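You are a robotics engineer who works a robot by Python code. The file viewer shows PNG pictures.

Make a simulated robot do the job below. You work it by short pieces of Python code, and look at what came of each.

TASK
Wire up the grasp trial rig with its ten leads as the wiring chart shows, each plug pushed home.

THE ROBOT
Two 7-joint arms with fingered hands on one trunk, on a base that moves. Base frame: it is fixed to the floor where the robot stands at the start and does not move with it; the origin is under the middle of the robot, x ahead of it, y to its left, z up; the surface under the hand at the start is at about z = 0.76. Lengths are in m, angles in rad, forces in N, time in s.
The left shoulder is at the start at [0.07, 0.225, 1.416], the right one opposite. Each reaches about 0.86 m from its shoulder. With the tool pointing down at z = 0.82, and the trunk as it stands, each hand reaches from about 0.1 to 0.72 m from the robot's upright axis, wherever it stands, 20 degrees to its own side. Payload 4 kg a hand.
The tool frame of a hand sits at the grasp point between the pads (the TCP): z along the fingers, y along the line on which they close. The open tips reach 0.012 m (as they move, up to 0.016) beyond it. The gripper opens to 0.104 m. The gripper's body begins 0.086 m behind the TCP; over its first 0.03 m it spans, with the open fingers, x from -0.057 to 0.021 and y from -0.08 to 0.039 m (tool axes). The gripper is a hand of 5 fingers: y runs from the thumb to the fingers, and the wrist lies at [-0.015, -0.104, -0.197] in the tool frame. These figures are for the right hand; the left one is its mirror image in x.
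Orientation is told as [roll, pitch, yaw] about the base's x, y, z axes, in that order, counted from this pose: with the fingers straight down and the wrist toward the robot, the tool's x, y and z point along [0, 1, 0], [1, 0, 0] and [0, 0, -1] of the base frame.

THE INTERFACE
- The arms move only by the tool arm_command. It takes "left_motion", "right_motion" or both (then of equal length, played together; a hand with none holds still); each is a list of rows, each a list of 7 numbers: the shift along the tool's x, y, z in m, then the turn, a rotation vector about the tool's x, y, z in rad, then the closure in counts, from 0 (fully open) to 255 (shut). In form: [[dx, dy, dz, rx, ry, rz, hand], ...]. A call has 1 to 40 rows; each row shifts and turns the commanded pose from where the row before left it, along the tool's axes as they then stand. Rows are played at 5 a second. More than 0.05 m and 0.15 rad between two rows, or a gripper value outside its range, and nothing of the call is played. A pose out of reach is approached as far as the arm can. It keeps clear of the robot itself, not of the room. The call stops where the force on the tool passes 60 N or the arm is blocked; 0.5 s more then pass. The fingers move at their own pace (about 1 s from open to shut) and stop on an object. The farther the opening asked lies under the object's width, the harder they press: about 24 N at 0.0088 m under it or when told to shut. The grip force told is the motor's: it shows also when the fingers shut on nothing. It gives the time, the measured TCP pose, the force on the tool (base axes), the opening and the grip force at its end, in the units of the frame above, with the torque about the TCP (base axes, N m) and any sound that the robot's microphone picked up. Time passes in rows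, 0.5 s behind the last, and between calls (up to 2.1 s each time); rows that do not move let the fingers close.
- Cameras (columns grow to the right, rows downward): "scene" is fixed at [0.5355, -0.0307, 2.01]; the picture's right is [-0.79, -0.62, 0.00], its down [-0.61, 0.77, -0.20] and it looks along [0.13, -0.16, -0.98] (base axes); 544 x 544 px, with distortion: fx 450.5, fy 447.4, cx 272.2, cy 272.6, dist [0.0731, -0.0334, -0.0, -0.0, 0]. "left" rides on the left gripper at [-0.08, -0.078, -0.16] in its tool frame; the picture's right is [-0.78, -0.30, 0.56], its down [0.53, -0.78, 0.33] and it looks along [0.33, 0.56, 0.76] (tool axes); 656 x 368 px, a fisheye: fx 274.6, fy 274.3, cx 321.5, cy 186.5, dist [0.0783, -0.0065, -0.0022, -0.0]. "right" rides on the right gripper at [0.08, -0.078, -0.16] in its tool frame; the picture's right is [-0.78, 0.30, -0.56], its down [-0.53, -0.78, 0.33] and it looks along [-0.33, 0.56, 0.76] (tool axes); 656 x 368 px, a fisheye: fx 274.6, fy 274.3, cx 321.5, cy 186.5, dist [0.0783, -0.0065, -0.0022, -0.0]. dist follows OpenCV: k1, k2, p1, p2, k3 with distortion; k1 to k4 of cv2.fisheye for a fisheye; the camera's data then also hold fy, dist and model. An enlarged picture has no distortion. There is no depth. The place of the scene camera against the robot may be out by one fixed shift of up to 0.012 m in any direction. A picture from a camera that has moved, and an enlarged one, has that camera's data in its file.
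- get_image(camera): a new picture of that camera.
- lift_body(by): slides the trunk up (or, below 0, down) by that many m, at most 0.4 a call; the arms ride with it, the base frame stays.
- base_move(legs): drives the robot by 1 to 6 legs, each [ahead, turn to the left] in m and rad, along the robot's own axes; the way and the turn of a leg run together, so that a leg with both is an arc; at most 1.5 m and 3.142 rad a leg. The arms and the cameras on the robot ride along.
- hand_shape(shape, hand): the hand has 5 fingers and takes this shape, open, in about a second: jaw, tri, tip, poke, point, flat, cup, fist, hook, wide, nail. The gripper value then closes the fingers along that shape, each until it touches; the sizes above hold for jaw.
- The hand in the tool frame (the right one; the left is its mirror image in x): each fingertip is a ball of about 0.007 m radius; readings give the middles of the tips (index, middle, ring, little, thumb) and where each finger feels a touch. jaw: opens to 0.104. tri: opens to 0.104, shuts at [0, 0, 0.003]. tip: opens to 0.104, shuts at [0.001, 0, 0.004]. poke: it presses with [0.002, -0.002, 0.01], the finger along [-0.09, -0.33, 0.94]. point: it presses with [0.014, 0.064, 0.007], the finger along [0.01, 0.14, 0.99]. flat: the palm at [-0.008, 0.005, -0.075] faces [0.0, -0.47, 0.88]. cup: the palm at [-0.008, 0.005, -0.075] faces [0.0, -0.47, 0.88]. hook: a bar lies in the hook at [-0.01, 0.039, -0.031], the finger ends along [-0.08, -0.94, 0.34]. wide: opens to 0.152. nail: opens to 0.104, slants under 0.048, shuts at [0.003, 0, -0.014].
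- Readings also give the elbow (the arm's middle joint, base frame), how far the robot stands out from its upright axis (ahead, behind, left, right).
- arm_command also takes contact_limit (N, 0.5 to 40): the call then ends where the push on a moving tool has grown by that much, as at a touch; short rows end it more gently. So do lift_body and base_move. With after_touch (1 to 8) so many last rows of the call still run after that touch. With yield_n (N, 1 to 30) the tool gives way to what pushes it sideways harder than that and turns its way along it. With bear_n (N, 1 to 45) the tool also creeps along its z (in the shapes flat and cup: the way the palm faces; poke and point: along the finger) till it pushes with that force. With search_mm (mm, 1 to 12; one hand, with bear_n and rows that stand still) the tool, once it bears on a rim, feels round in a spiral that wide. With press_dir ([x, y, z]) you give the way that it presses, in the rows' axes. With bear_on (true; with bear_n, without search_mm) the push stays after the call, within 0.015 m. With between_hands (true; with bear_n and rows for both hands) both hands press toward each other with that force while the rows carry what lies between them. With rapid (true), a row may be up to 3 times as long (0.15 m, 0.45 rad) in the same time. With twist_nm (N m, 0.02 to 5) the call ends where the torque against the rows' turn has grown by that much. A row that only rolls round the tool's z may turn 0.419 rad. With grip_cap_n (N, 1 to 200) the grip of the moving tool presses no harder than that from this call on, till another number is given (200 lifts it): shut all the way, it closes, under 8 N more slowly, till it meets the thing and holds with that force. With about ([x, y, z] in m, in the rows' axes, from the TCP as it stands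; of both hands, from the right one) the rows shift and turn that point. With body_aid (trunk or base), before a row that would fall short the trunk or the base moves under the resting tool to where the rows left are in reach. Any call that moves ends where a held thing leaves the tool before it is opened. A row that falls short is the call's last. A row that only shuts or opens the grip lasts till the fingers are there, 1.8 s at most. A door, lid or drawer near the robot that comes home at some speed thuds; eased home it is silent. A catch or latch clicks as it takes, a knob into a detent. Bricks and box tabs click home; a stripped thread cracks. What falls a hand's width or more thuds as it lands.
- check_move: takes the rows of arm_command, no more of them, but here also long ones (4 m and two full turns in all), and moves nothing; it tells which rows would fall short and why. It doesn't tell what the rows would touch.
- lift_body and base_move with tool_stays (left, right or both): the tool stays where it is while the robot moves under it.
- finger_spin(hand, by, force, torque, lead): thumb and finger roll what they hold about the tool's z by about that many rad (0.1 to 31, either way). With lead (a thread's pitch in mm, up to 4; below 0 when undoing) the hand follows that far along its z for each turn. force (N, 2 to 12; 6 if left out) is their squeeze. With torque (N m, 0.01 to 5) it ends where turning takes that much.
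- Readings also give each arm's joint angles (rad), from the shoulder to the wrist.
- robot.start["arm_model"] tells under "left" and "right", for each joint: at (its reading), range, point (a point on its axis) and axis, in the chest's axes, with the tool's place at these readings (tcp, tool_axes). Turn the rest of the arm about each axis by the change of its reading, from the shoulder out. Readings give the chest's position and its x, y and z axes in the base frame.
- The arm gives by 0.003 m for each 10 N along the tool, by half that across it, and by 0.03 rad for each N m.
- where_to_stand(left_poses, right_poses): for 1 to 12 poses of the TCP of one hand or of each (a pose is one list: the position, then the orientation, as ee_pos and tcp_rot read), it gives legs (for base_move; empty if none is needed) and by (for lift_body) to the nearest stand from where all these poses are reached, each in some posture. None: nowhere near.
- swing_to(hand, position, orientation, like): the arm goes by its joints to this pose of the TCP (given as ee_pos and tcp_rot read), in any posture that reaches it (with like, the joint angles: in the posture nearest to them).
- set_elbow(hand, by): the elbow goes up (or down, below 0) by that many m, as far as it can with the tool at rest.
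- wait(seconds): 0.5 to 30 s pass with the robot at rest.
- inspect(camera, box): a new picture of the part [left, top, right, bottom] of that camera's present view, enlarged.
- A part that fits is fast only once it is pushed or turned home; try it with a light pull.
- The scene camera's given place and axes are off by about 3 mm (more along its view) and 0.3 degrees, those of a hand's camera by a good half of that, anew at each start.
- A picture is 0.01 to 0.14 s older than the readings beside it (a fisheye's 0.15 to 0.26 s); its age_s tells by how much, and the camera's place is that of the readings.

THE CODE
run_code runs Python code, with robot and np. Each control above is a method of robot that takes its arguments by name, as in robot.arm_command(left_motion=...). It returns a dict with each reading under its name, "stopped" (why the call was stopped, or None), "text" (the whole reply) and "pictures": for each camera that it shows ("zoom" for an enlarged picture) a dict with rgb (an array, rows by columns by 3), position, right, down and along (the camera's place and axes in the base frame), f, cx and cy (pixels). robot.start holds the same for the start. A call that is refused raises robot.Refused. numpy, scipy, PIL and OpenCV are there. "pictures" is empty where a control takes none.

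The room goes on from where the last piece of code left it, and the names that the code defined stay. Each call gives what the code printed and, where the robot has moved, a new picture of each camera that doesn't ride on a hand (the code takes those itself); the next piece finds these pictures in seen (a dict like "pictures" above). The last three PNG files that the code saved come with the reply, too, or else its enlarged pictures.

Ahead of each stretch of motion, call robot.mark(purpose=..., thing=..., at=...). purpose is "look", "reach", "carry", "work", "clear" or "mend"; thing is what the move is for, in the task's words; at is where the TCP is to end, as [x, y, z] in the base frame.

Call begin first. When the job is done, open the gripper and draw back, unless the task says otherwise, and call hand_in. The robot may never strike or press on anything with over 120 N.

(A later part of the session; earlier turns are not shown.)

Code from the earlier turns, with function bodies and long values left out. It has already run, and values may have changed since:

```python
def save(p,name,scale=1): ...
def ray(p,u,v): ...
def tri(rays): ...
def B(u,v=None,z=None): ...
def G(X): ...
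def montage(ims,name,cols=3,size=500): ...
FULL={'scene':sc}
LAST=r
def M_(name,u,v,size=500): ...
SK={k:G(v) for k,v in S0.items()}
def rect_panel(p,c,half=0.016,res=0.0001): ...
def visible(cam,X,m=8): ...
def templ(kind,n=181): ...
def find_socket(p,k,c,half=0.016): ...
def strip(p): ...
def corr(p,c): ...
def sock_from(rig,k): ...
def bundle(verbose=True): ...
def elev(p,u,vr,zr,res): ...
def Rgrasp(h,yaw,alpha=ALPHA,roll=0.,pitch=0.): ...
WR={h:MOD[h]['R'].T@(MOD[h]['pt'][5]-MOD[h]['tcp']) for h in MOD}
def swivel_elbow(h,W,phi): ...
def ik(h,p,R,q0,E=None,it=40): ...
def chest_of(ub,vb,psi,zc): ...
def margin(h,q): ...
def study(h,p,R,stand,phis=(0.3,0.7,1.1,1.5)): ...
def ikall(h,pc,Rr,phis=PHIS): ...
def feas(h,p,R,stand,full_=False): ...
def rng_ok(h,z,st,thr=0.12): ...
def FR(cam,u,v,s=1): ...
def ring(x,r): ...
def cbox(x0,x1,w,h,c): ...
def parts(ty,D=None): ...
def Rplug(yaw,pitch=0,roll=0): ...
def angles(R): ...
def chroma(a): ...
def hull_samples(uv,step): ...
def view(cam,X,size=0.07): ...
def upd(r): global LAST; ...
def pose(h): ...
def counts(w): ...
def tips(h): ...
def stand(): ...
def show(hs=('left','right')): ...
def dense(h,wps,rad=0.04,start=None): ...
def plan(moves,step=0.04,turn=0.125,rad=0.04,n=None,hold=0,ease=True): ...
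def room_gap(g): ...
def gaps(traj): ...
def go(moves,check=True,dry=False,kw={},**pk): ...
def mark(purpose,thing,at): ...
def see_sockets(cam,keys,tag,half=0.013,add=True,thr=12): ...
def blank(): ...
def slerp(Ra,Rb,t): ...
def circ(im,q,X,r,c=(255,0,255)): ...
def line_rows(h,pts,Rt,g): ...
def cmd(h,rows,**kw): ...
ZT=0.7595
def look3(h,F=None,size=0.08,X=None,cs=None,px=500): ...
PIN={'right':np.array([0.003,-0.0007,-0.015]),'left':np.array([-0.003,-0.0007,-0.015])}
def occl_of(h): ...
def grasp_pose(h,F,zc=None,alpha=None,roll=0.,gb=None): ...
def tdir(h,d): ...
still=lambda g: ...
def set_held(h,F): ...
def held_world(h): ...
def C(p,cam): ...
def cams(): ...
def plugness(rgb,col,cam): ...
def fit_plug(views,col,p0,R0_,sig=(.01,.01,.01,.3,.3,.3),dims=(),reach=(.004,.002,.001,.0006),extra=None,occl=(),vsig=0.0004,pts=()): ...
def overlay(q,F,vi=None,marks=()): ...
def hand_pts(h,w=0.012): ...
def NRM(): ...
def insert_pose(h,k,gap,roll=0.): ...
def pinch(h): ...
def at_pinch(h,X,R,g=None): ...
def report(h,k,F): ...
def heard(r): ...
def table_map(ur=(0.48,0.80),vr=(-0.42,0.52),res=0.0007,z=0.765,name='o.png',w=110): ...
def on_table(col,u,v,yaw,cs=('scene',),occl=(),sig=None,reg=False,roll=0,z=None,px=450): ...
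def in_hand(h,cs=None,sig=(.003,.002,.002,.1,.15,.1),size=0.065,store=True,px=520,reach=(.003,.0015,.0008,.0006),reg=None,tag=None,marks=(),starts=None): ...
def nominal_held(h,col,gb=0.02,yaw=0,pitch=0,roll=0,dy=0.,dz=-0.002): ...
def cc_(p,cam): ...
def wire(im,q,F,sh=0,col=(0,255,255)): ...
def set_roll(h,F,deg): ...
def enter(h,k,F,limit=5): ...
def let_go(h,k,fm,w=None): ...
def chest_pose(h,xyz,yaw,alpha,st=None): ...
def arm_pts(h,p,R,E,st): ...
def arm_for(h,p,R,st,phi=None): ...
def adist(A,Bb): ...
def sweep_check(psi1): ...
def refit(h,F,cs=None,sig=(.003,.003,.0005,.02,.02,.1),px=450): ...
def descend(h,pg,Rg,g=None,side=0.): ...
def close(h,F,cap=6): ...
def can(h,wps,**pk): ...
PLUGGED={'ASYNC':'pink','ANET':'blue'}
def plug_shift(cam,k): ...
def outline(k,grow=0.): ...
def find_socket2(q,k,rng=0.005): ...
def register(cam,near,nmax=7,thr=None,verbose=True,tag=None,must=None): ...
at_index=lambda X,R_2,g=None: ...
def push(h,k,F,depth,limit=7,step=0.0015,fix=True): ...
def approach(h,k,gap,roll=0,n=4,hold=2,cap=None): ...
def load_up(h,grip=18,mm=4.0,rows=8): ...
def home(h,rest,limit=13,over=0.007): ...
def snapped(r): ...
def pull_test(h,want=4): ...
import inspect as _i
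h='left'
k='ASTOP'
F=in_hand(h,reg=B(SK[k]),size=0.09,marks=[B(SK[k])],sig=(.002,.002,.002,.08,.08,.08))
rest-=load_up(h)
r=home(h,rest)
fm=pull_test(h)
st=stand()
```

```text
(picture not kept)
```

```python
PLUGGED['ASTOP']='yellow'
st=stand();picks={}
for col,(u,v) in dict(green=(0.373,-0.259),black=(0.438,-0.264),red=(0.46,-0.365)).items():
    Fx=dict(p=B(u,v,ZT+0.006),R=Rplug(-np.pi/2));pg,Rg=grasp_pose('left',Fx,gb=0.021,alpha=np.radians(30))
    picks[col]=arm_for('left',pg,Rg,st)[0]+arm_for('left',pg+[0,0,0.05],Rg,st)[0]
    print(col,gaps({'left':[(pg,Rg,200)]}))
pr,Rr=pose('right');print('wrist',G(pr+Rr@WR['right']),'cam',G(pr+Rr@np.array([0.0846,-0.0858,-0.1706])))
res=[]
for du in(0,-0.04,-0.08,-0.12):
  for dv in(-0.06,-0.03,0,0.03):
    for dz in(-0.08,0,0.08,0.16):
        p=pr+B(du,dv,dz);A=arm_for('right',p,Rr,st,phi=0.0)
        if A is None: continue
        d=[adist(picks[c],A[0]) for c in picks];w=min(G(a)[1]+0.41-r for a,r in A[0]+[(p+Rr@a,r) for a,r in hand_pts('right')])
        c,Rc=chest_of(*st);pc=Rc.T@(p-c)
        res.append((round(min(d),3),du,dv,dz,np.round(d,3).tolist(),round(w,3),round(float(A[1]),2),pc.round(2).tolist()))
for x in sorted(res,reverse=True)[:30]: print(x)
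print(LAST['text'])
```

```text
green {('left', 'table'): (0.001, 0, 0)}
black {('left', 'table'): (0.001, 0, 0)}
red {('left', 'table'): (0.001, 0, 0)}
wrist [ 0.1022 -0.2868  1.0061] cam [ 0.1655 -0.2459  1.0789]
(np.float64(0.138), -0.12, -0.06, 0.16, [0.138, 0.186, 0.165], np.float64(0.013), -0.08, [0.27, -0.21, -0.18])
(np.float64(0.134), -0.12, -0.06, -0.08, [0.134, 0.18, 0.134], np.float64(0.013), 0.5, [0.27, -0.21, -0.42])
(np.float64(0.128), -0.12, -0.03, 0.16, [0.128, 0.176, 0.156], np.float64(0.043), -0.16, [0.25, -0.18, -0.18])
(np.float64(0.12), -0.12, 0, 0.16, [0.12, 0.167, 0.15], np.float64(0.073), -0.24, [0.23, -0.16, -0.18])
(np.float64(0.12), -0.12, -0.03, -0.08, [0.12, 0.159, 0.122], np.float64(0.043), 0.41, [0.25, -0.18, -0.42])
(np.float64(0.115), -0.08, -0.06, 0.16, [0.115, 0.155, 0.137], np.float64(0.013), -0.09, [0.3, -0.18, -0.18])
(np.float64(0.114), -0.12, 0.03, 0.16, [0.114, 0.153, 0.148], np.float64(0.103), -0.31, [0.21, -0.14, -0.18])
(np.float64(0.113), -0.12, -0.06, 0, [0.113, 0.164, 0.125], np.float64(0.013), 0.29, [0.27, -0.21, -0.34])
(np.float64(0.112), -0.12, -0.06, 0.08, [0.112, 0.164, 0.131], np.float64(0.013), 0.08, [0.27, -0.21, -0.26])
(np.float64(0.102), -0.08, -0.03, 0.16, [0.102, 0.144, 0.127], np.float64(0.043), -0.18, [0.28, -0.16, -0.18])
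(np.float64(0.102), -0.08, -0.06, -0.08, [0.117, 0.154, 0.102], np.float64(0.013), 0.53, [0.3, -0.18, -0.42])
(np.float64(0.101), -0.12, 0, -0.08, [0.101, 0.14, 0.112], np.float64(0.073), 0.36, [0.23, -0.16, -0.42])
(np.float64(0.097), -0.04, -0.06, 0.16, [0.097, 0.127, 0.112], np.float64(0.013), -0.07, [0.33, -0.15, -0.18])
(np.float64(0.096), -0.12, -0.03, 0, [0.096, 0.149, 0.113], np.float64(0.043), 0.23, [0.25, -0.18, -0.34])
(np.float64(0.095), -0.08, 0, 0.16, [0.095, 0.138, 0.121], np.float64(0.073), -0.26, [0.26, -0.14, -0.18])
(np.float64(0.095), -0.12, -0.03, 0.08, [0.095, 0.153, 0.119], np.float64(0.043), 0.01, [0.25, -0.18, -0.26])
(np.float64(0.093), -0.08, 0.03, 0.16, [0.093, 0.127, 0.119], np.float64(0.103), -0.33, [0.24, -0.11, -0.18])
(np.float64(0.088), -0.08, -0.03, -0.08, [0.099, 0.134, 0.088], np.float64(0.043), 0.48, [0.28, -0.16, -0.42])
(np.float64(0.086), 0, -0.06, 0.16, [0.086, 0.106, 0.095], np.float64(0.013), -0.04, [0.36, -0.12, -0.18])
(np.float64(0.086), -0.04, -0.03, 0.16, [0.086, 0.116, 0.102], np.float64(0.043), -0.16, [0.31, -0.13, -0.18])
(np.float64(0.085), -0.12, 0, 0, [0.085, 0.13, 0.105], np.float64(0.073), 0.18, [0.23, -0.16, -0.34])
(np.float64(0.084), -0.08, -0.06, 0, [0.084, 0.13, 0.092], np.float64(0.013), 0.28, [0.3, -0.18, -0.34])
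(np.float64(0.084), -0.12, 0, 0.08, [0.084, 0.134, 0.112], np.float64(0.073), -0.05, [0.23, -0.16, -0.26])
(np.float64(0.081), -0.08, -0.06, 0.08, [0.081, 0.129, 0.098], np.float64(0.013), 0.07, [0.3, -0.18, -0.26])
(np.float64(0.081), -0.12, 0.03, -0.08, [0.081, 0.122, 0.106], np.float64(0.103), 0.29, [0.21, -0.14, -0.42])
(np.float64(0.079), -0.04, 0, 0.16, [0.079, 0.109, 0.096], np.float64(0.073), -0.24, [0.29, -0.11, -0.18])
(np.float64(0.078), -0.04, 0.03, 0.16, [0.078, 0.107, 0.094], np.float64(0.103), -0.31, [0.27, -0.09, -0.18])
(np.float64(0.077), 0, -0.03, 0.16, [0.077, 0.093, 0.083], np.float64(0.043), -0.12, [0.34, -0.1, -0.18])
(np.float64(0.076), -0.08, 0, -0.08, [0.076, 0.112, 0.076], np.float64(0.073), 0.42, [0.26, -0.14, -0.42])
(np.float64(0.074), -0.04, -0.06, -0.08, [0.088, 0.13, 0.074], np.float64(0.013), 0.54, [0.33, -0.15, -0.42])
time_s: 202.9
left_ee_pos: [0.6777, -0.3423, 0.8068]
left_tcp_rot: [-0.475, 0.328, 1.207]
left_force: [-0.1, -0.3, -1.3]
left_torque: [-0.07, -0.06, -0.01]
left_grip_width: 0.0122
left_grip_force: 0.1
left_shape: nail
left_fingertips: [[-0.0029, 0.0141, -0.0126], [0.0079, -0.0024, -0.0596], [0.0252, -0.0034, -0.066], [0.0362, -0.0056, -0.0703], [-0.004, -0.0159, -0.0161]]
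left_joint angles: [0.309, 0.129, -0.08, 1.477, -0.384, -1.761, 2.538]
left_elbow: [0.453, -0.0636, 0.955]
right_ee_pos: [0.1921, -0.3243, 0.9204]
right_tcp_rot: [1.045, -0.003, -1.137]
right_force: [0.2, -0.2, 0.1]
right_torque: [0.03, -0.04, -0.04]
right_grip_width: 0.0249
right_grip_force: 0.0
right_shape: nail
right_fingertips: [[0.0018, 0.0196, -0.012], [-0.0094, -0.004, -0.0471], [-0.0245, -0.0073, -0.0558], [-0.0363, -0.0085, -0.062], [0.002, -0.0199, -0.0149]]
right_joint angles: [-0.586, 0.122, 0.072, 2.306, 1.089, -0.986, 0.169]
right_elbow: [-0.148, -0.0235, 0.9807]
left joints allow a turn about the tool's z of: [6.283, -2.967]
trunk travel left (down, up): [-0.757, 0.183]
robot x, y, heading: [0.1265, 0.0003, -1.138]
stands out: [0.569, 0.27, 0.393, 0.323]
chest position: [0.132, 0.001, 1.2633]
chest axes: [[0.4165, -0.9092, -0.0001], [0.9092, 0.4165, -0.0001], [0.0001, 0.0, 1.0]]
stops so far: 1
at 203 s; pictures: none, as the robot has not moved
```

```python
cams();F=on_table('green',0.373,-0.259,-90,('scene',))
pg,Rg=grasp_pose('left',F,gb=0.0215,alpha=np.radians(30))
p,R=pose('left');c0=pinch('left')
w=counts(0.0255)
wl=[at_pinch('left',c0+B(-0.032,0,0.010),R),at_pinch('left',c0+B(-0.075,-0.03,0.04),R),at_pinch('left',B(0.58,-0.19,0.87),slerp(R,Rg,0.3)),(pg+B(0.015,0,0.075),Rg,w),(pg+[0,0,0.03],Rg,w)]
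pr,Rr=pose('right');wr=[(pr+B(-0.09,0.0,-0.06),Rr)]
rows,traj=go({'left':wl,'right':wr},dry=True,step=0.03,turn=0.11,rad=0.03,hold=2)
print(min(adist([(a[0]+a[1]@x,r) for x,r in hand_pts('left',.025)],[(b[0]+b[1]@x,r) for x,r in hand_pts('right',.025)]) for a,b in zip(traj['left'],traj['right'])))
```

```text
green [ 0.3727 -0.2585  0.7661] yaw,pitch,roll [-89.8   0.2  -1.2] [144] 0.51
rows 24 | every row is in reach
left fingertips at the last pose, as now bent (base frame): [[0.271, -0.367, 0.795], [0.264, -0.331, 0.828], [0.269, -0.314, 0.825], [0.272, -0.301, 0.825], [0.237, -0.354, 0.797]]
right fingertips at the last pose, as now bent (base frame): [[0.106, -0.313, 0.869], [0.064, -0.306, 0.876], [0.049, -0.31, 0.867], [0.038, -0.312, 0.86], [0.088, -0.277, 0.87]] | {('left', 'rig'): (0.024, 0, 1)}
0.08704552783700963
at 203 s; pictures: scene, m.png
```

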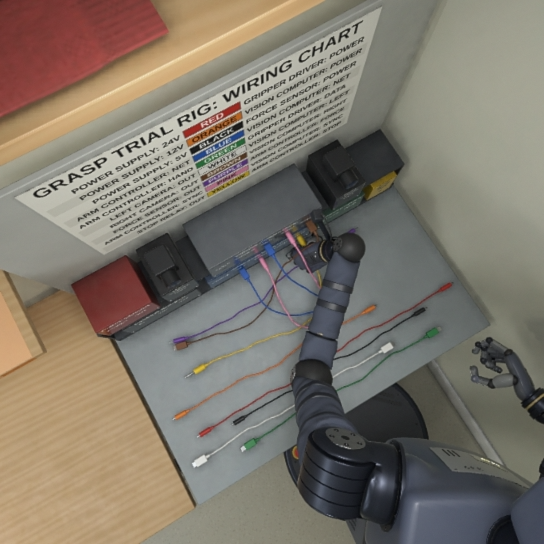

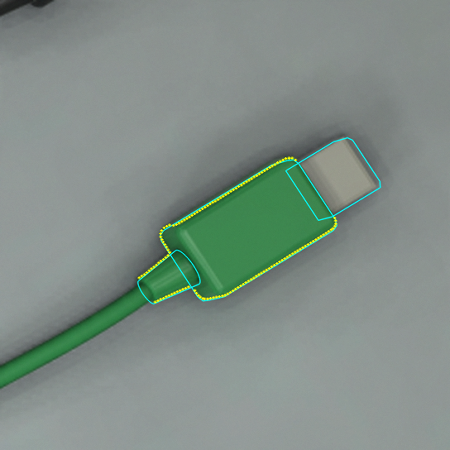

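```python
mark('reach','green lead, right plug',pg)
r=go({'left':wl,'right':wr},check=False,step=0.03,turn=0.11,rad=0.03,hold=2)
show()
F=refit('left',F,sig=(.005,.005,.0005,.02,.02,.1))
table_map(ur=(0.48,0.80),vr=(-0.42,0.52))
```

```text
t 208.3 stopped: None stand [ 0.122  0.05  -0.754  1.263] {'left_mean force': [-0.04, -0.34, -0.4], 'right_mean force': [-0.17, -0.01, 0.07]}
  left tcp [ 0.3727 -0.2431  0.781 ] F [-1.2  0.  -0.5] w 0.025 gf 0.1 elbow [0.379 0.159 0.935] q [0.106, 0.147, -1.18, 1.765, -0.632, -1.491, 2.124]
  right tcp [ 0.2084 -0.2278  0.8608] F [-0.7  0.2 -0.4] w 0.0249 gf 0.1 elbow [-0.215 -0.09   1.034] q [-0.831, 0.316, 0.155, 2.152, 1.557, -0.785, -0.255]
green [ 0.373  -0.2564  0.7661] yaw,pitch,roll [-89.3   0.1  -1.5] [101] 0.44
at 208 s; pictures: scene, m.png, o.png
```

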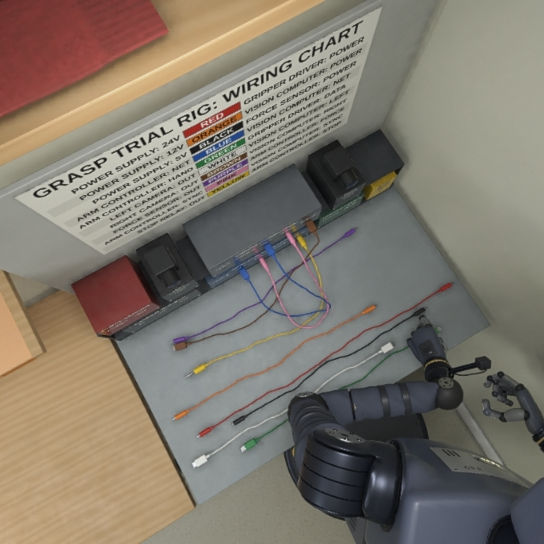

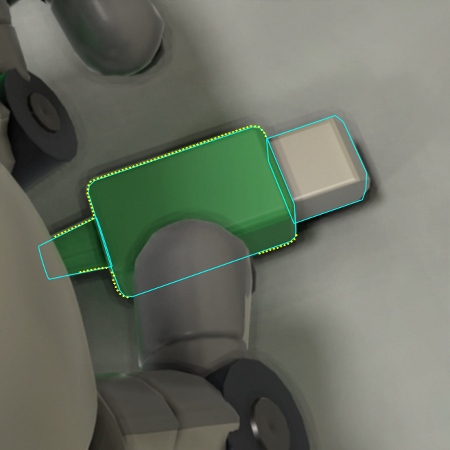

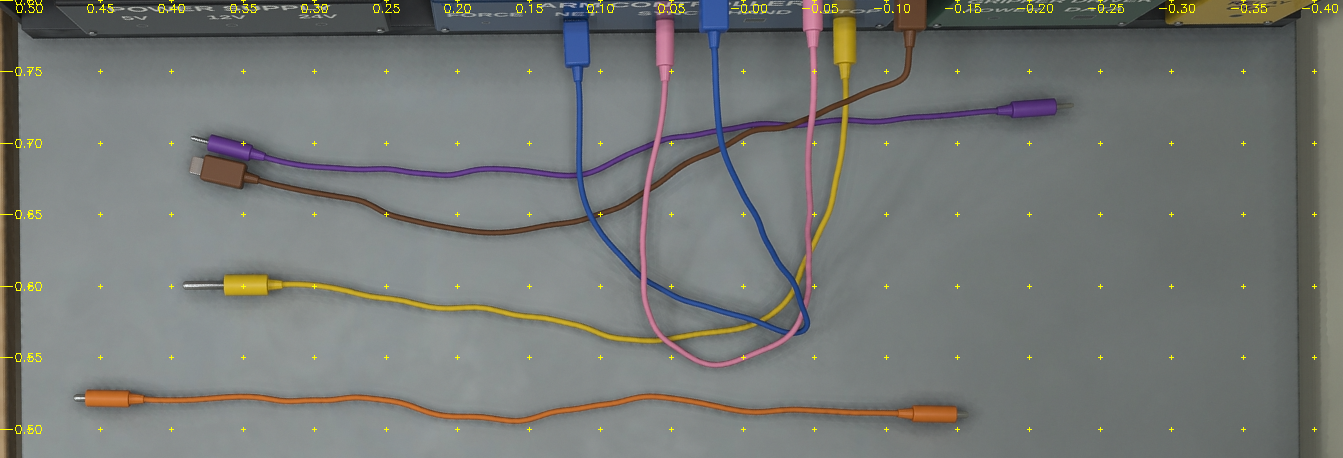

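```python
cams()
X=B(0.71,-0.02,0.84);ims=[]
for c in('left','right','scene'):
    if visible(c,X,10):
        q=view(c,X,0.28)[1];im=overlay(q,None,None,[B(SK['AHAND'])]);ims.append(im);globals()['Q_'+c]=q;print(c,q['rgb'].shape,G(q['position']))
montage(ims,'m.png',len(ims),650)
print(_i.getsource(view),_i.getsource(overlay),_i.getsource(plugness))
```

```text
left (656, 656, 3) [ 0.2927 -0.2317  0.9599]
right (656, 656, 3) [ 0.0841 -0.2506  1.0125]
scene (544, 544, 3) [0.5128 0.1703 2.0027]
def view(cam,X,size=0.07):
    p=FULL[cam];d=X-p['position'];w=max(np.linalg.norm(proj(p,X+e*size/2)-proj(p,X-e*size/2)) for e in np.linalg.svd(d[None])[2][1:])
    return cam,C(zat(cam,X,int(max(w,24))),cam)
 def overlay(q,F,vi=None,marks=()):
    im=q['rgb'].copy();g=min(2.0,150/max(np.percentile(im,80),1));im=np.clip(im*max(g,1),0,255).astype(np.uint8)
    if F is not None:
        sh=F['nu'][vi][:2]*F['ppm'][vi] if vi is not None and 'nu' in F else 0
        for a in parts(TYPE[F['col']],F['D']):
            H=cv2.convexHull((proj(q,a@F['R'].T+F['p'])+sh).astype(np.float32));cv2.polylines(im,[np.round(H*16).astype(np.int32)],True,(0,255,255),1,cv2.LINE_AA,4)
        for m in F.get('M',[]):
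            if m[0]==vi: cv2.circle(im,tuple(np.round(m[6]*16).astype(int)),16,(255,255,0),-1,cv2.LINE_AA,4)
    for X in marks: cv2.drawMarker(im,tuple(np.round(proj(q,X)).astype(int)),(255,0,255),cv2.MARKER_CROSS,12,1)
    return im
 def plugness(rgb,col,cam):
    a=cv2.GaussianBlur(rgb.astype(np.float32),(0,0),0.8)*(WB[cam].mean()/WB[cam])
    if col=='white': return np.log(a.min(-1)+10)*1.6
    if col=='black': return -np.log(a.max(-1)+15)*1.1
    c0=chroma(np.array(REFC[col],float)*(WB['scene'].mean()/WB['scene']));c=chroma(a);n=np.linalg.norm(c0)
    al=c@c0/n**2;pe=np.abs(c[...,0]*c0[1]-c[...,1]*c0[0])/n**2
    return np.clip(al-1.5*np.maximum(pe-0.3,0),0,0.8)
at 208 s; pictures: m.png
```

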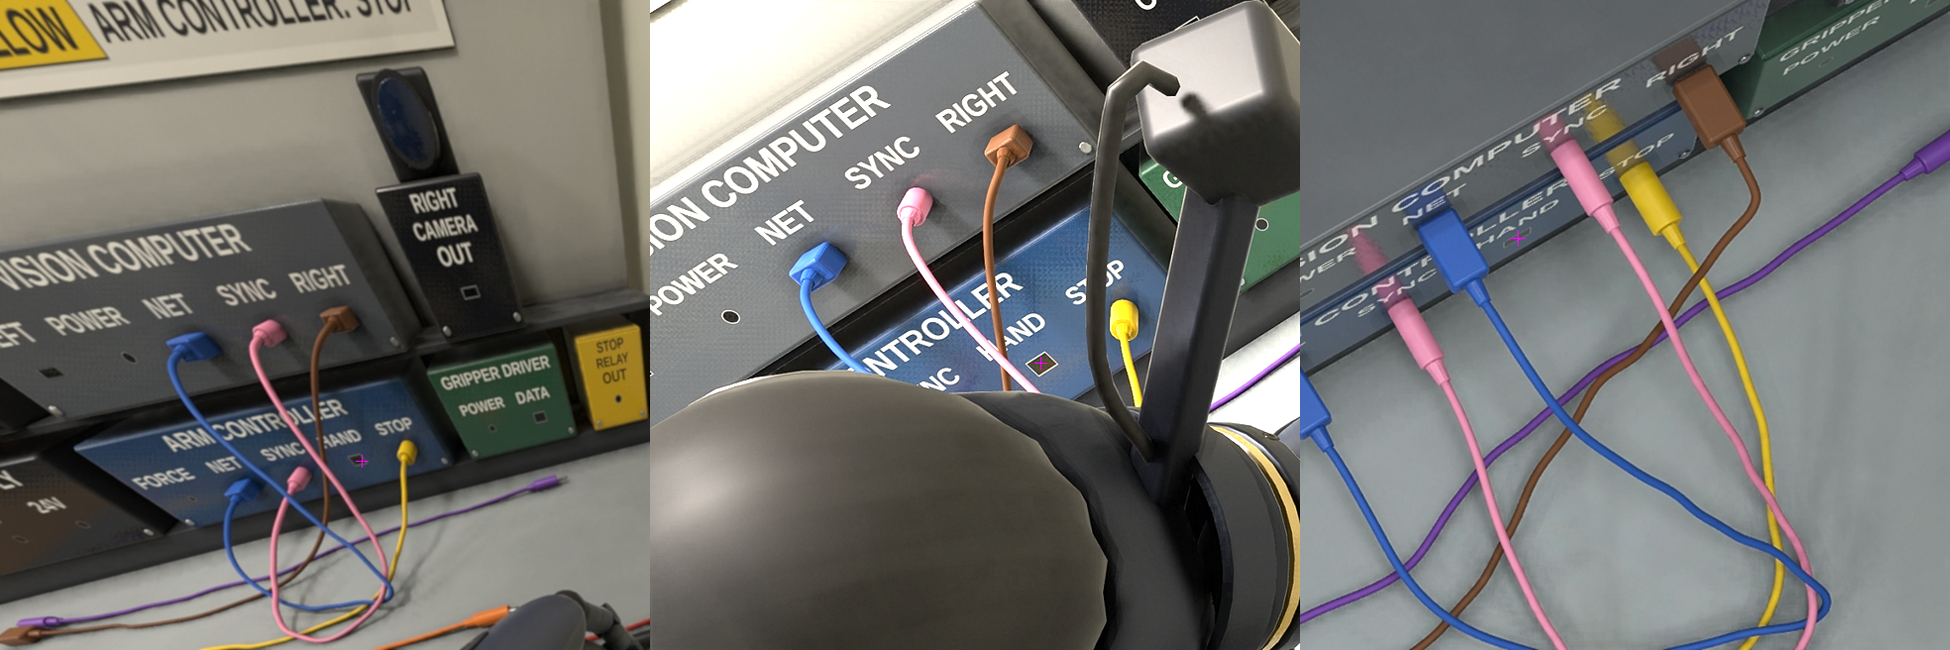

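```python
def curve3(qa,pa,qb,pb,size=650):
    def rs(q,p,n):
        p=np.array(p,float)*q['rgb'].shape[0]/size;t=np.linspace(0,len(p)-1,n);P=np.c_[np.interp(t,range(len(p)),p[:,0]),np.interp(t,range(len(p)),p[:,1])]
        return [ray(q,*x) for x in P]
    A=rs(qa,pa,len(pa));Bq=rs(qb,pb,300);out=[]
    for a in A:
        best=min(Bq,key=lambda b:abs((a[0]-b[0])@np.cross(a[1],b[1]))/np.linalg.norm(np.cross(a[1],b[1])))
        x=tri([a,best]);x=x[0] if isinstance(x,tuple) else x
        out.append(G(x).round(3).tolist())
    return out
print('brown',curve3(Q_scene,[(440,160),(457,195),(420,250),(370,320),(300,380),(260,440),(230,480),(215,520),(175,590)],Q_left,[(326,322),(322,330),(316,370),(318,420),(323,470),(324,510),(318,545),(300,570),(270,588),(200,605)]))
print('pink',curve3(Q_scene,[(312,235),(345,285),(385,370),(430,430),(480,505),(508,560)],Q_left,[(258,338),(254,350),(265,390),(300,435),(340,485),(372,535),(386,575)]))
print('blue',curve3(Q_scene,[(187,305),(230,365),(290,440),(370,490),(420,530),(500,565)],Q_left,[(180,350),(173,360),(182,395),(215,435),(260,470),(310,520),(360,555),(385,580)]))
```

```text
brown [[0.732, -0.077, 0.928], [0.717, -0.077, 0.927], [0.708, -0.056, 0.908], [0.699, -0.03, 0.877], [0.698, 0.003, 0.837], [0.688, 0.027, 0.808], [0.681, 0.046, 0.79], [0.67, 0.06, 0.781], [0.653, 0.091, 0.771]]
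pink [[0.732, -0.019, 0.926], [0.709, -0.02, 0.92], [0.676, -0.022, 0.889], [0.649, -0.031, 0.852], [0.615, -0.04, 0.815], [0.589, -0.041, 0.795]]
blue [[0.732, 0.04, 0.927], [0.704, 0.036, 0.92], [0.669, 0.028, 0.897], [0.638, 0.006, 0.867], [0.615, -0.007, 0.843], [0.585, -0.028, 0.85]]
at 208 s; pictures: none, as the robot has not moved
```

```python
h='left'
pg,Rg=grasp_pose(h,F,gb=0.0215,alpha=np.radians(31))
mark('reach','green lead, right plug',pg)
hgt=descend(h,pg,Rg)
if hgt<0.0105:
    ok=close(h,F,8);print(ok)
    F2=in_hand(h,cs=('left','scene'),sig=(.003,.003,.002,.1,.1,.1))
```

```text
down: tips above table [8.9 9.8] F [1.  0.7 1.2] True [None, None, None, None, [0.0017, -0.0228, -0.0066]]
closed: sep 27.7 gf 4.6 [[-0.0037, 0.0132, -0.0137], [-0.0034, -0.0145, -0.0147]] [[-0.0007, 0.0086, -0.0097], None, None, None, [-0.0023, -0.0095, -0.0129]]
True
in hand: front rel. pinch [23.4  1.1  0.6] yaw,pitch,roll [ 0.8  4.8 -6.7] [111, 65] 0.38 sd [0.32 0.3  0.66] [0.8 0.5 0.3]
at 212 s; pictures: scene, m.png
```

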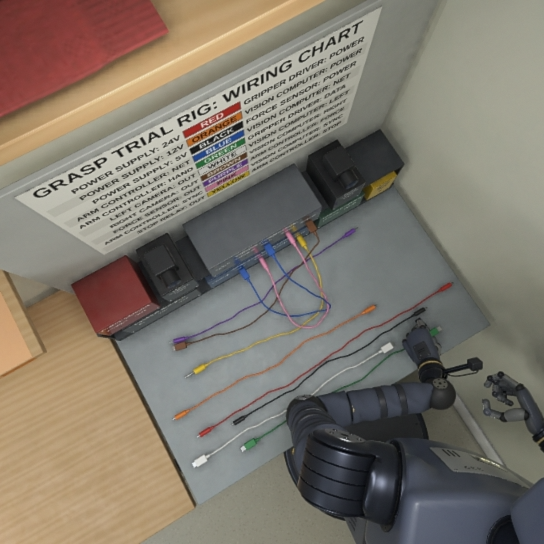

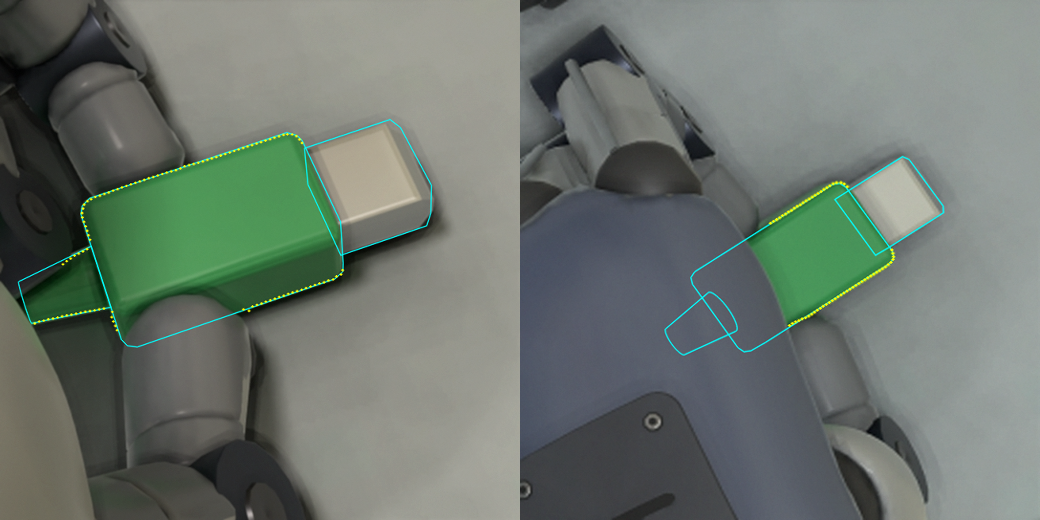

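```python
k='AHAND'
nominal_held(h,'green',0.0234,0,8,-5,dy=0.001,dz=0.0)
pi_,Ri=insert_pose(h,k,0.012);p,R=pose(h);c0=pinch(h);ci=pi_+Ri@PIN[h];print(G(c0),G(ci))
wps=[at_pinch(h,c0+B(0,0,0.024),R,255),at_pinch(h,B(0.46,-0.19,0.885),slerp(R,Ri,0.35)),at_pinch(h,B(0.61,-0.13,0.875),slerp(R,Ri,0.95)),at_pinch(h,ci+B(-0.002,-0.118,0.024),Ri),at_pinch(h,ci+B(0,-0.028,0.022),Ri),(pi_,Ri)]
print(gaps({h:[insert_pose(h,k,-0.0128)+(225,)]}))
mark('carry','green lead, right plug to ARM CONTROLLER HAND',pi_)
r=go({h:wps},step=0.021,turn=0.10,rad=0.03,hold=2)
show((h,))
F=in_hand(h,reg=B(SK[k]),size=0.09,marks=[B(SK[k])],sig=(.003,.003,.002,.15,.15,.15),starts=[(0,0,0),(0,-6,0),(0,6,0),(7,0,0),(-7,0,0)])
report(h,k,F);save(FULL['left'],'l.png',2)
```

```text
[ 0.3717 -0.2343  0.7687] [ 0.7259 -0.0018  0.8185]
{('left', 'rig'): (0.0064, 0, 21)}
rows 32 | left hand would fall short: row 14, 15, 16, 17, 18 (row 14: the arm would meet the robot's body; short by 0.014 m and 0.07 rad; another posture of the arm reaches the last pose; with body_aid the robot looks for a place from which the rows are in reach)
left fingertips at the last pose, as now bent (base frame): [[0.678, -0.261, 0.818], [0.646, -0.268, 0.843], [0.628, -0.265, 0.843], [0.616, -0.262, 0.843], [0.667, -0.287, 0.817]] | {('left', 'table'): (0.0091, 0, 1)}
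Traceback (most recent call last):
  File "code106", line 7, in <module>
    r=go({h:wps},step=0.021,turn=0.10,rad=0.03,hold=2)
  File "code19", line 71, in go
    if 'short' in t and 'no row' not in t.lower(): raise RuntimeError('unreachable')
                                                   ^^^^^^^^^^^^^^^^^^^^^^^^^^^^^^^^^
RuntimeError: unreachable
at 212 s; pictures: scene
```

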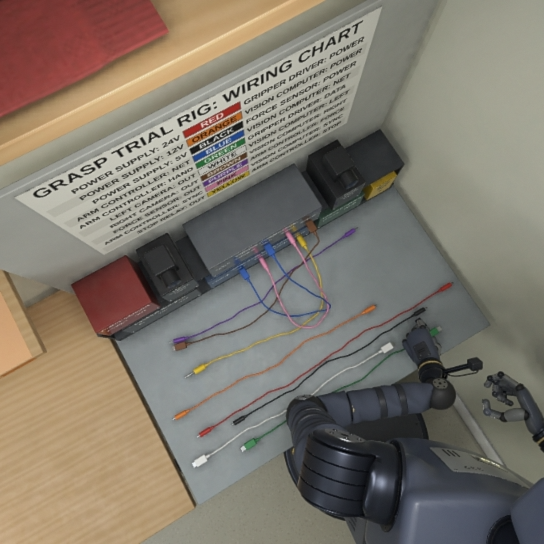

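```python
for a,b in((0.2,0.6),(0.15,0.5),(0.25,0.7)):
    wps=[at_pinch(h,c0+B(0,0,0.024),R,255),at_pinch(h,B(0.47,-0.19,0.875),slerp(R,Ri,a)),at_pinch(h,B(0.62,-0.145,0.868),slerp(R,Ri,b)),at_pinch(h,ci+B(-0.002,-0.118,0.024),slerp(R,Ri,0.97)),at_pinch(h,ci+B(0,-0.028,0.022),Ri),(pi_,Ri)]
    go({h:wps},step=0.021,turn=0.10,rad=0.03,hold=2,dry=True)
blank()
```

```text
rows 31 | every row is in reach
left fingertips at the last pose, as now bent (base frame): [[0.677, -0.261, 0.818], [0.645, -0.268, 0.843], [0.627, -0.266, 0.843], [0.615, -0.262, 0.843], [0.667, -0.287, 0.817]] | {('left', 'table'): (0.0089, 0, 1)}
rows 32 | every row is in reach
left fingertips at the last pose, as now bent (base frame): [[0.678, -0.261, 0.818], [0.646, -0.269, 0.843], [0.628, -0.266, 0.843], [0.616, -0.262, 0.843], [0.667, -0.287, 0.817]] | {('left', 'table'): (0.009, 0, 1)}
rows 30 | every row is in reach
left fingertips at the last pose, as now bent (base frame): [[0.678, -0.261, 0.818], [0.646, -0.269, 0.843], [0.628, -0.266, 0.842], [0.616, -0.262, 0.843], [0.667, -0.287, 0.816]] | {('left', 'table'): (0.0091, 0, 1)}
at 212 s; pictures: scene, m.png
```

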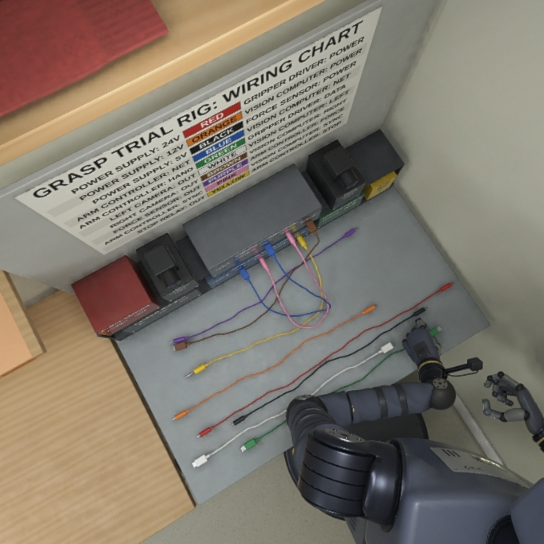

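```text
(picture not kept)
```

```python
mark('carry','green lead, right plug to ARM CONTROLLER HAND',pi_)
r=go({h:wps},step=0.021,turn=0.10,rad=0.03,hold=2,check=False)
show((h,))
F=in_hand(h,reg=B(SK[k]),size=0.09,marks=[B(SK[k])],sig=(.003,.003,.002,.15,.15,.15),starts=[(0,0,0),(0,-6,0),(0,6,0),(7,0,0),(-7,0,0)])
report(h,k,F);save(FULL['left'],'l.png',2)
```

```text
t 218.5 stopped: None stand [ 0.122  0.05  -0.754  1.264] {'left_mean force': [-0.53, -0.62, -0.41], 'left_touch': [[-0.0022, 0.0075, -0.0117], None, None, None, [-0.002, -0.0091, -0.0145]], 'right_mean force': [0.09, 0.17, 0.09]}
  left tcp [0.7318 0.0024 0.8036] F [ 0.1 -0.4  0.2] w 0.0127 gf 3.7 elbow [0.439 0.126 0.954] q [0.276, 0.152, -0.192, 1.417, -0.642, -1.955, 2.431]
left 2; scene 6; in hand: front rel. pinch [22.6 -2.2  0.1] yaw,pitch,roll [-1.2  5.6 -4.6] [110, 60] 0.44 sd [0.3  0.32 0.69] [1.5 0.5 0.2]
tip rel. socket (in,left,up) mm [-11.29  -0.8   -4.  ] front gap 24.08 yaw,pitch,roll deg [-0.7 -2.2  0.5]
at 219 s; pictures: scene, m.png, l.png
```

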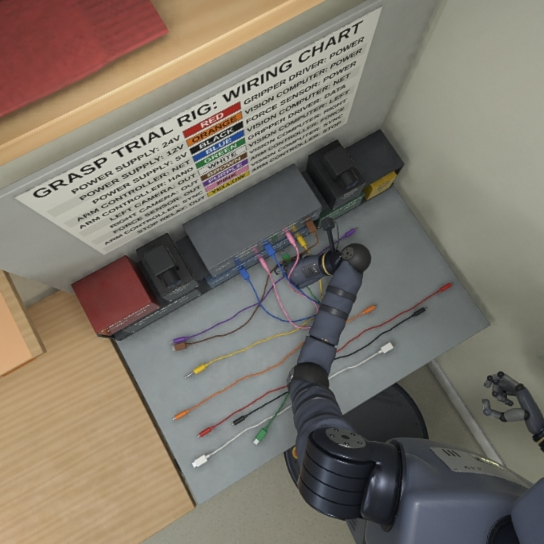

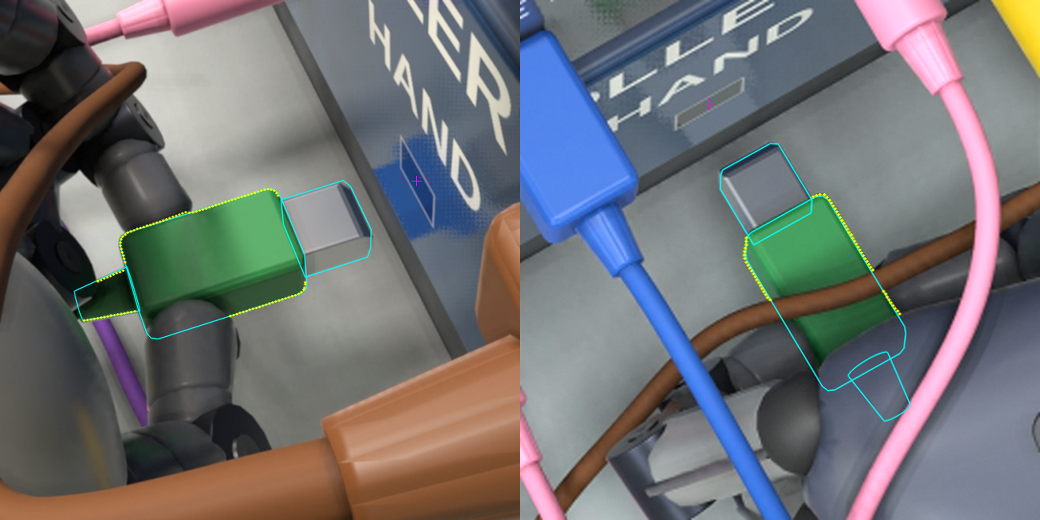

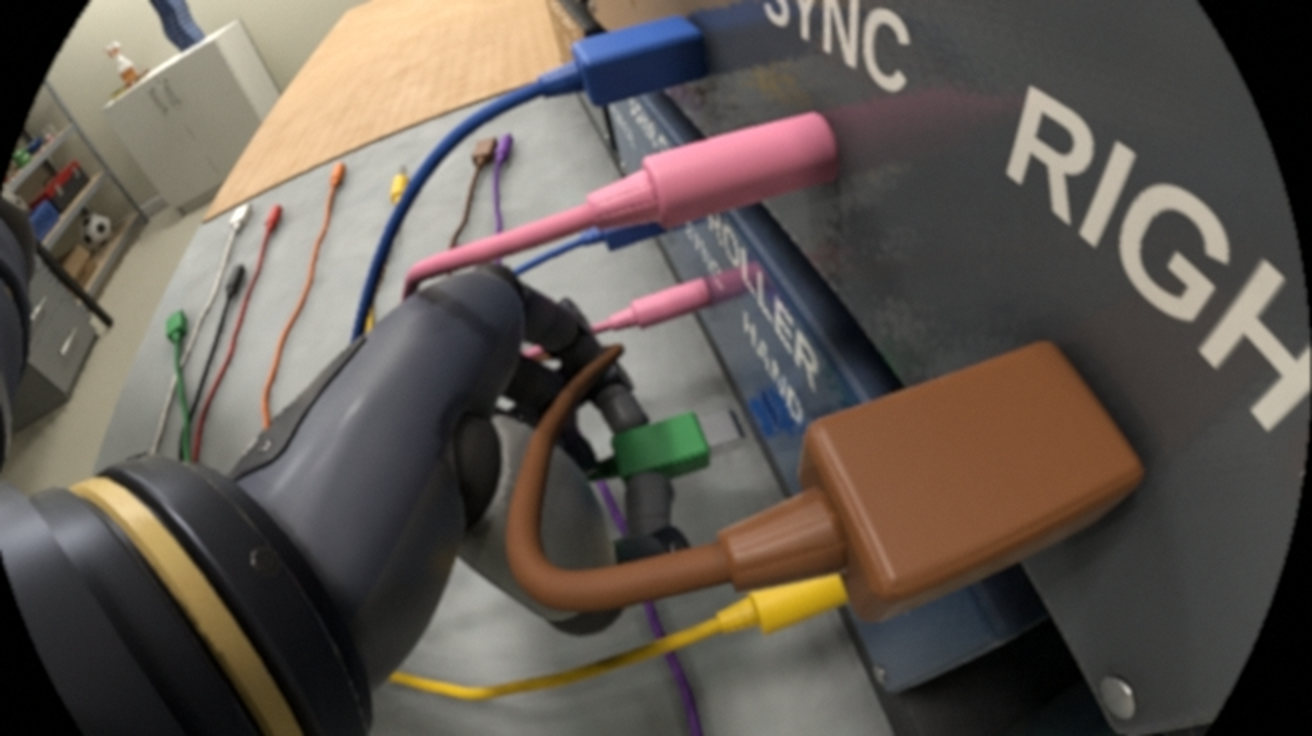

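```python
approach(h,k,0.003)
F=in_hand(h,reg=B(SK[k]),size=0.08,marks=[B(SK[k])],sig=(.002,.002,.002,.08,.08,.08))
d=report(h,k,F);show((h,))
```

```text
gaps at home {('left', 'rig'): (0.0113, 0, 21)}
left 2; scene 7; in hand: front rel. pinch [23.8 -2.  -0.4] yaw,pitch,roll [-0.6  5.1 -4.8] [113, 65] 0.42 sd [0.3  0.31 0.67] [1.4 0.4 0.2]
tip rel. socket (in,left,up) mm [-3.86  0.15 -2.35] front gap 16.66 yaw,pitch,roll deg [ 0.7 -1.  -0.4]
t 219.8 stopped: None stand [ 0.122  0.051 -0.754  1.264] {'left_mean force': [-0.22, -0.15, -0.1], 'left_touch': [[-0.0013, 0.0088, -0.0114], None, None, None, [-0.0012, -0.0097, -0.0143]], 'right_mean force': [-0.02, 0.24, -0.19]}
  left tcp [0.7383 0.0025 0.8051] F [ 1.2 -1.3  0. ] w 0.0127 gf 3.2 elbow [0.44  0.126 0.952] q [0.284, 0.152, -0.182, 1.405, -0.649, -1.934, 2.459]
at 220 s; pictures: scene, m.png
```

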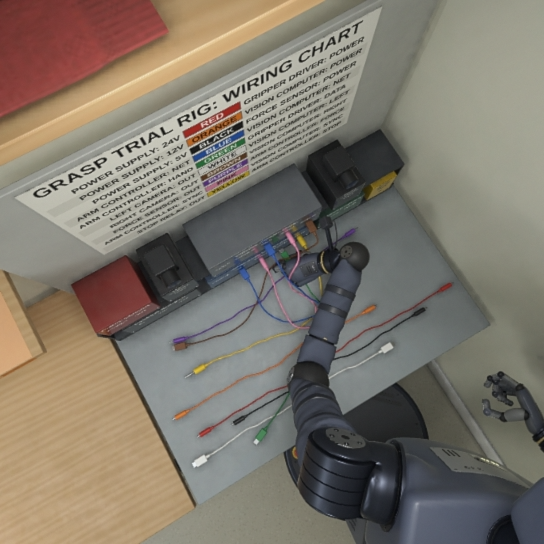

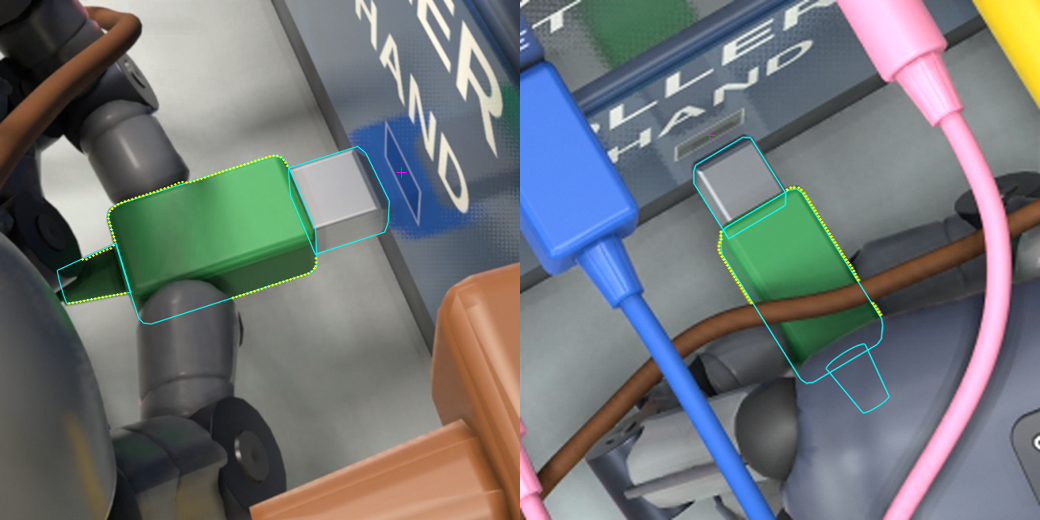

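```python
approach(h,k,0.002,n=2)
F=in_hand(h,reg=B(SK[k]),size=0.08,marks=[B(SK[k])],sig=(.002,.002,.002,.08,.08,.08))
d=report(h,k,F)
if np.hypot(d[1],d[2])<0.0016:
    rest=enter(h,k,F,limit=3.5)
    if rest<0.0105:
        rest-=load_up(h);r=home(h,rest);print(snapped(r))
    cams();montage(F['ims']+[overlay(view(c,B(SK[k])-NRM()*0.015,0.08)[1],None) for c in('left','scene')],'m.png',4,450)
```

```text
gaps at home {('left', 'rig'): (0.0149, 0, 21)}
left 3; scene 6; in hand: front rel. pinch [23.5 -1.2  0.7] yaw,pitch,roll [ -0.3   5.6 -12.1] [111, 71] 0.41 sd [0.3  0.31 0.65] [0.9 0.4 0.2]
tip rel. socket (in,left,up) mm [-1.92 -0.17  1.84] front gap 14.72 yaw,pitch,roll deg [ 0.1  0.7 -7.6]
at 221 s; pictures: scene, m.png
```

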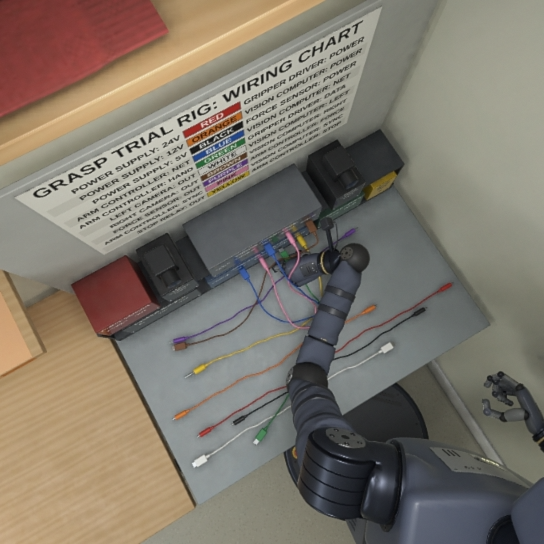

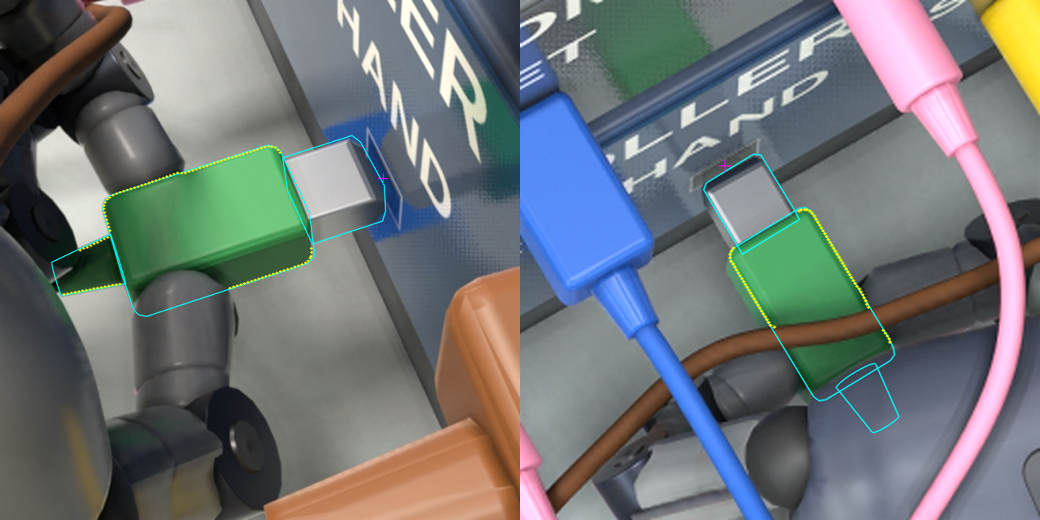

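```python
nominal_held(h,'green',0.0235,-0.6,5.3,-4.7,dy=-0.0018,dz=-0.0025)
F=in_hand(h,reg=B(SK[k]),size=0.07,marks=[B(SK[k])],sig=(.002,.002,.002,.01,.03,.03),px=650)
d=report(h,k,F)
```

```text
left 3; scene 6; in hand: front rel. pinch [23.7 -0.6 -0.9] yaw,pitch,roll [-0.5  5.1 -4.6] [112, 70] 0.41 sd [0.3  0.31 0.66] [0.5 0.4 0.2]
tip rel. socket (in,left,up) mm [-1.94  0.51  0.13] front gap 14.74 yaw,pitch,roll deg [-0.1  0.2 -0.1]
at 221 s; pictures: m.png
```

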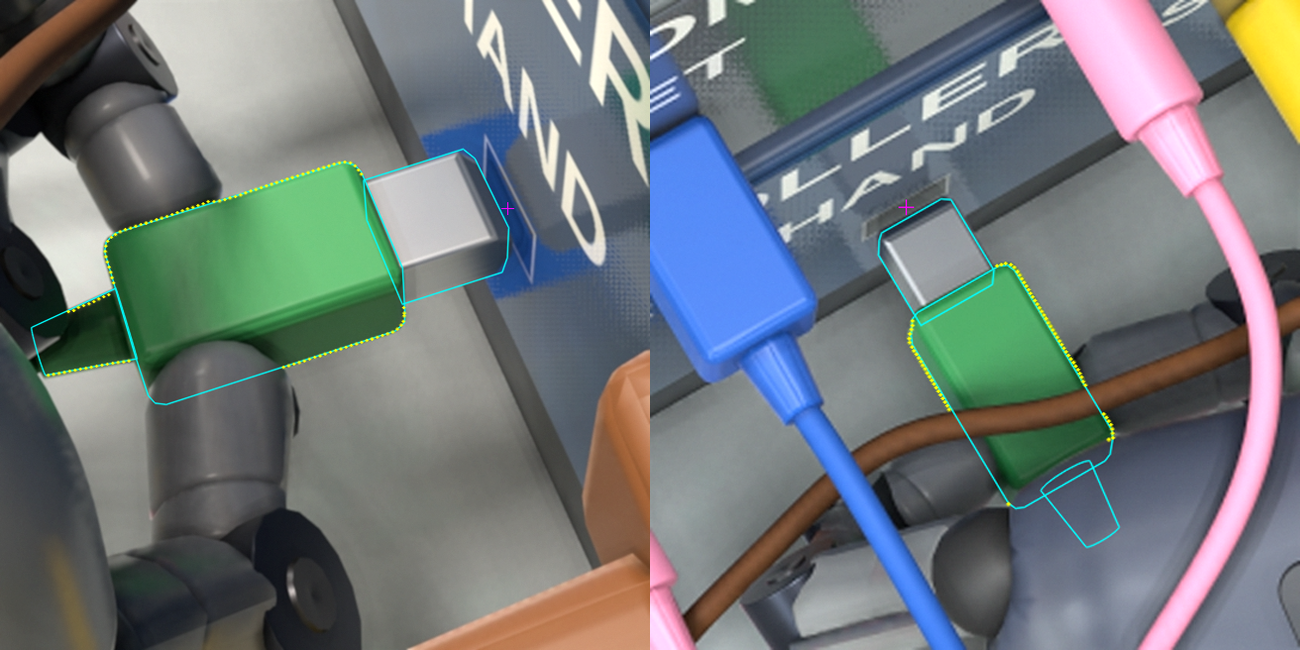

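```python
def seat(h,k,F,maxrest=0.0105,limit=13):
    rest=enter(h,k,F,limit=3.5);r=None
    if rest<maxrest:
        rest-=load_up(h);sn=snapped(LAST);r=home(h,rest,limit) ;sn=sn or snapped(r);print('snap',sn)
    else: sn=False
    cams();montage([overlay(view(c,B(SK[k])-NRM()*0.015,0.08)[1],None) for c in(h,'scene')],'m.png',2,450)
    return sn
sn=seat(h,k,F)
```

```text
moved 7.1 mm; []
front gap now about 7.6 F [-1.1 -0.4  0.2] True
load: moved -0.7 F [-7.1  1.8 -1.2] gf 18.4 []
home: moved 12.2 of 8.3 F [-15.3   1.4  -3. ] gf 18.3 [] stopped False
snap False
at 227 s; pictures: scene, m.png
```

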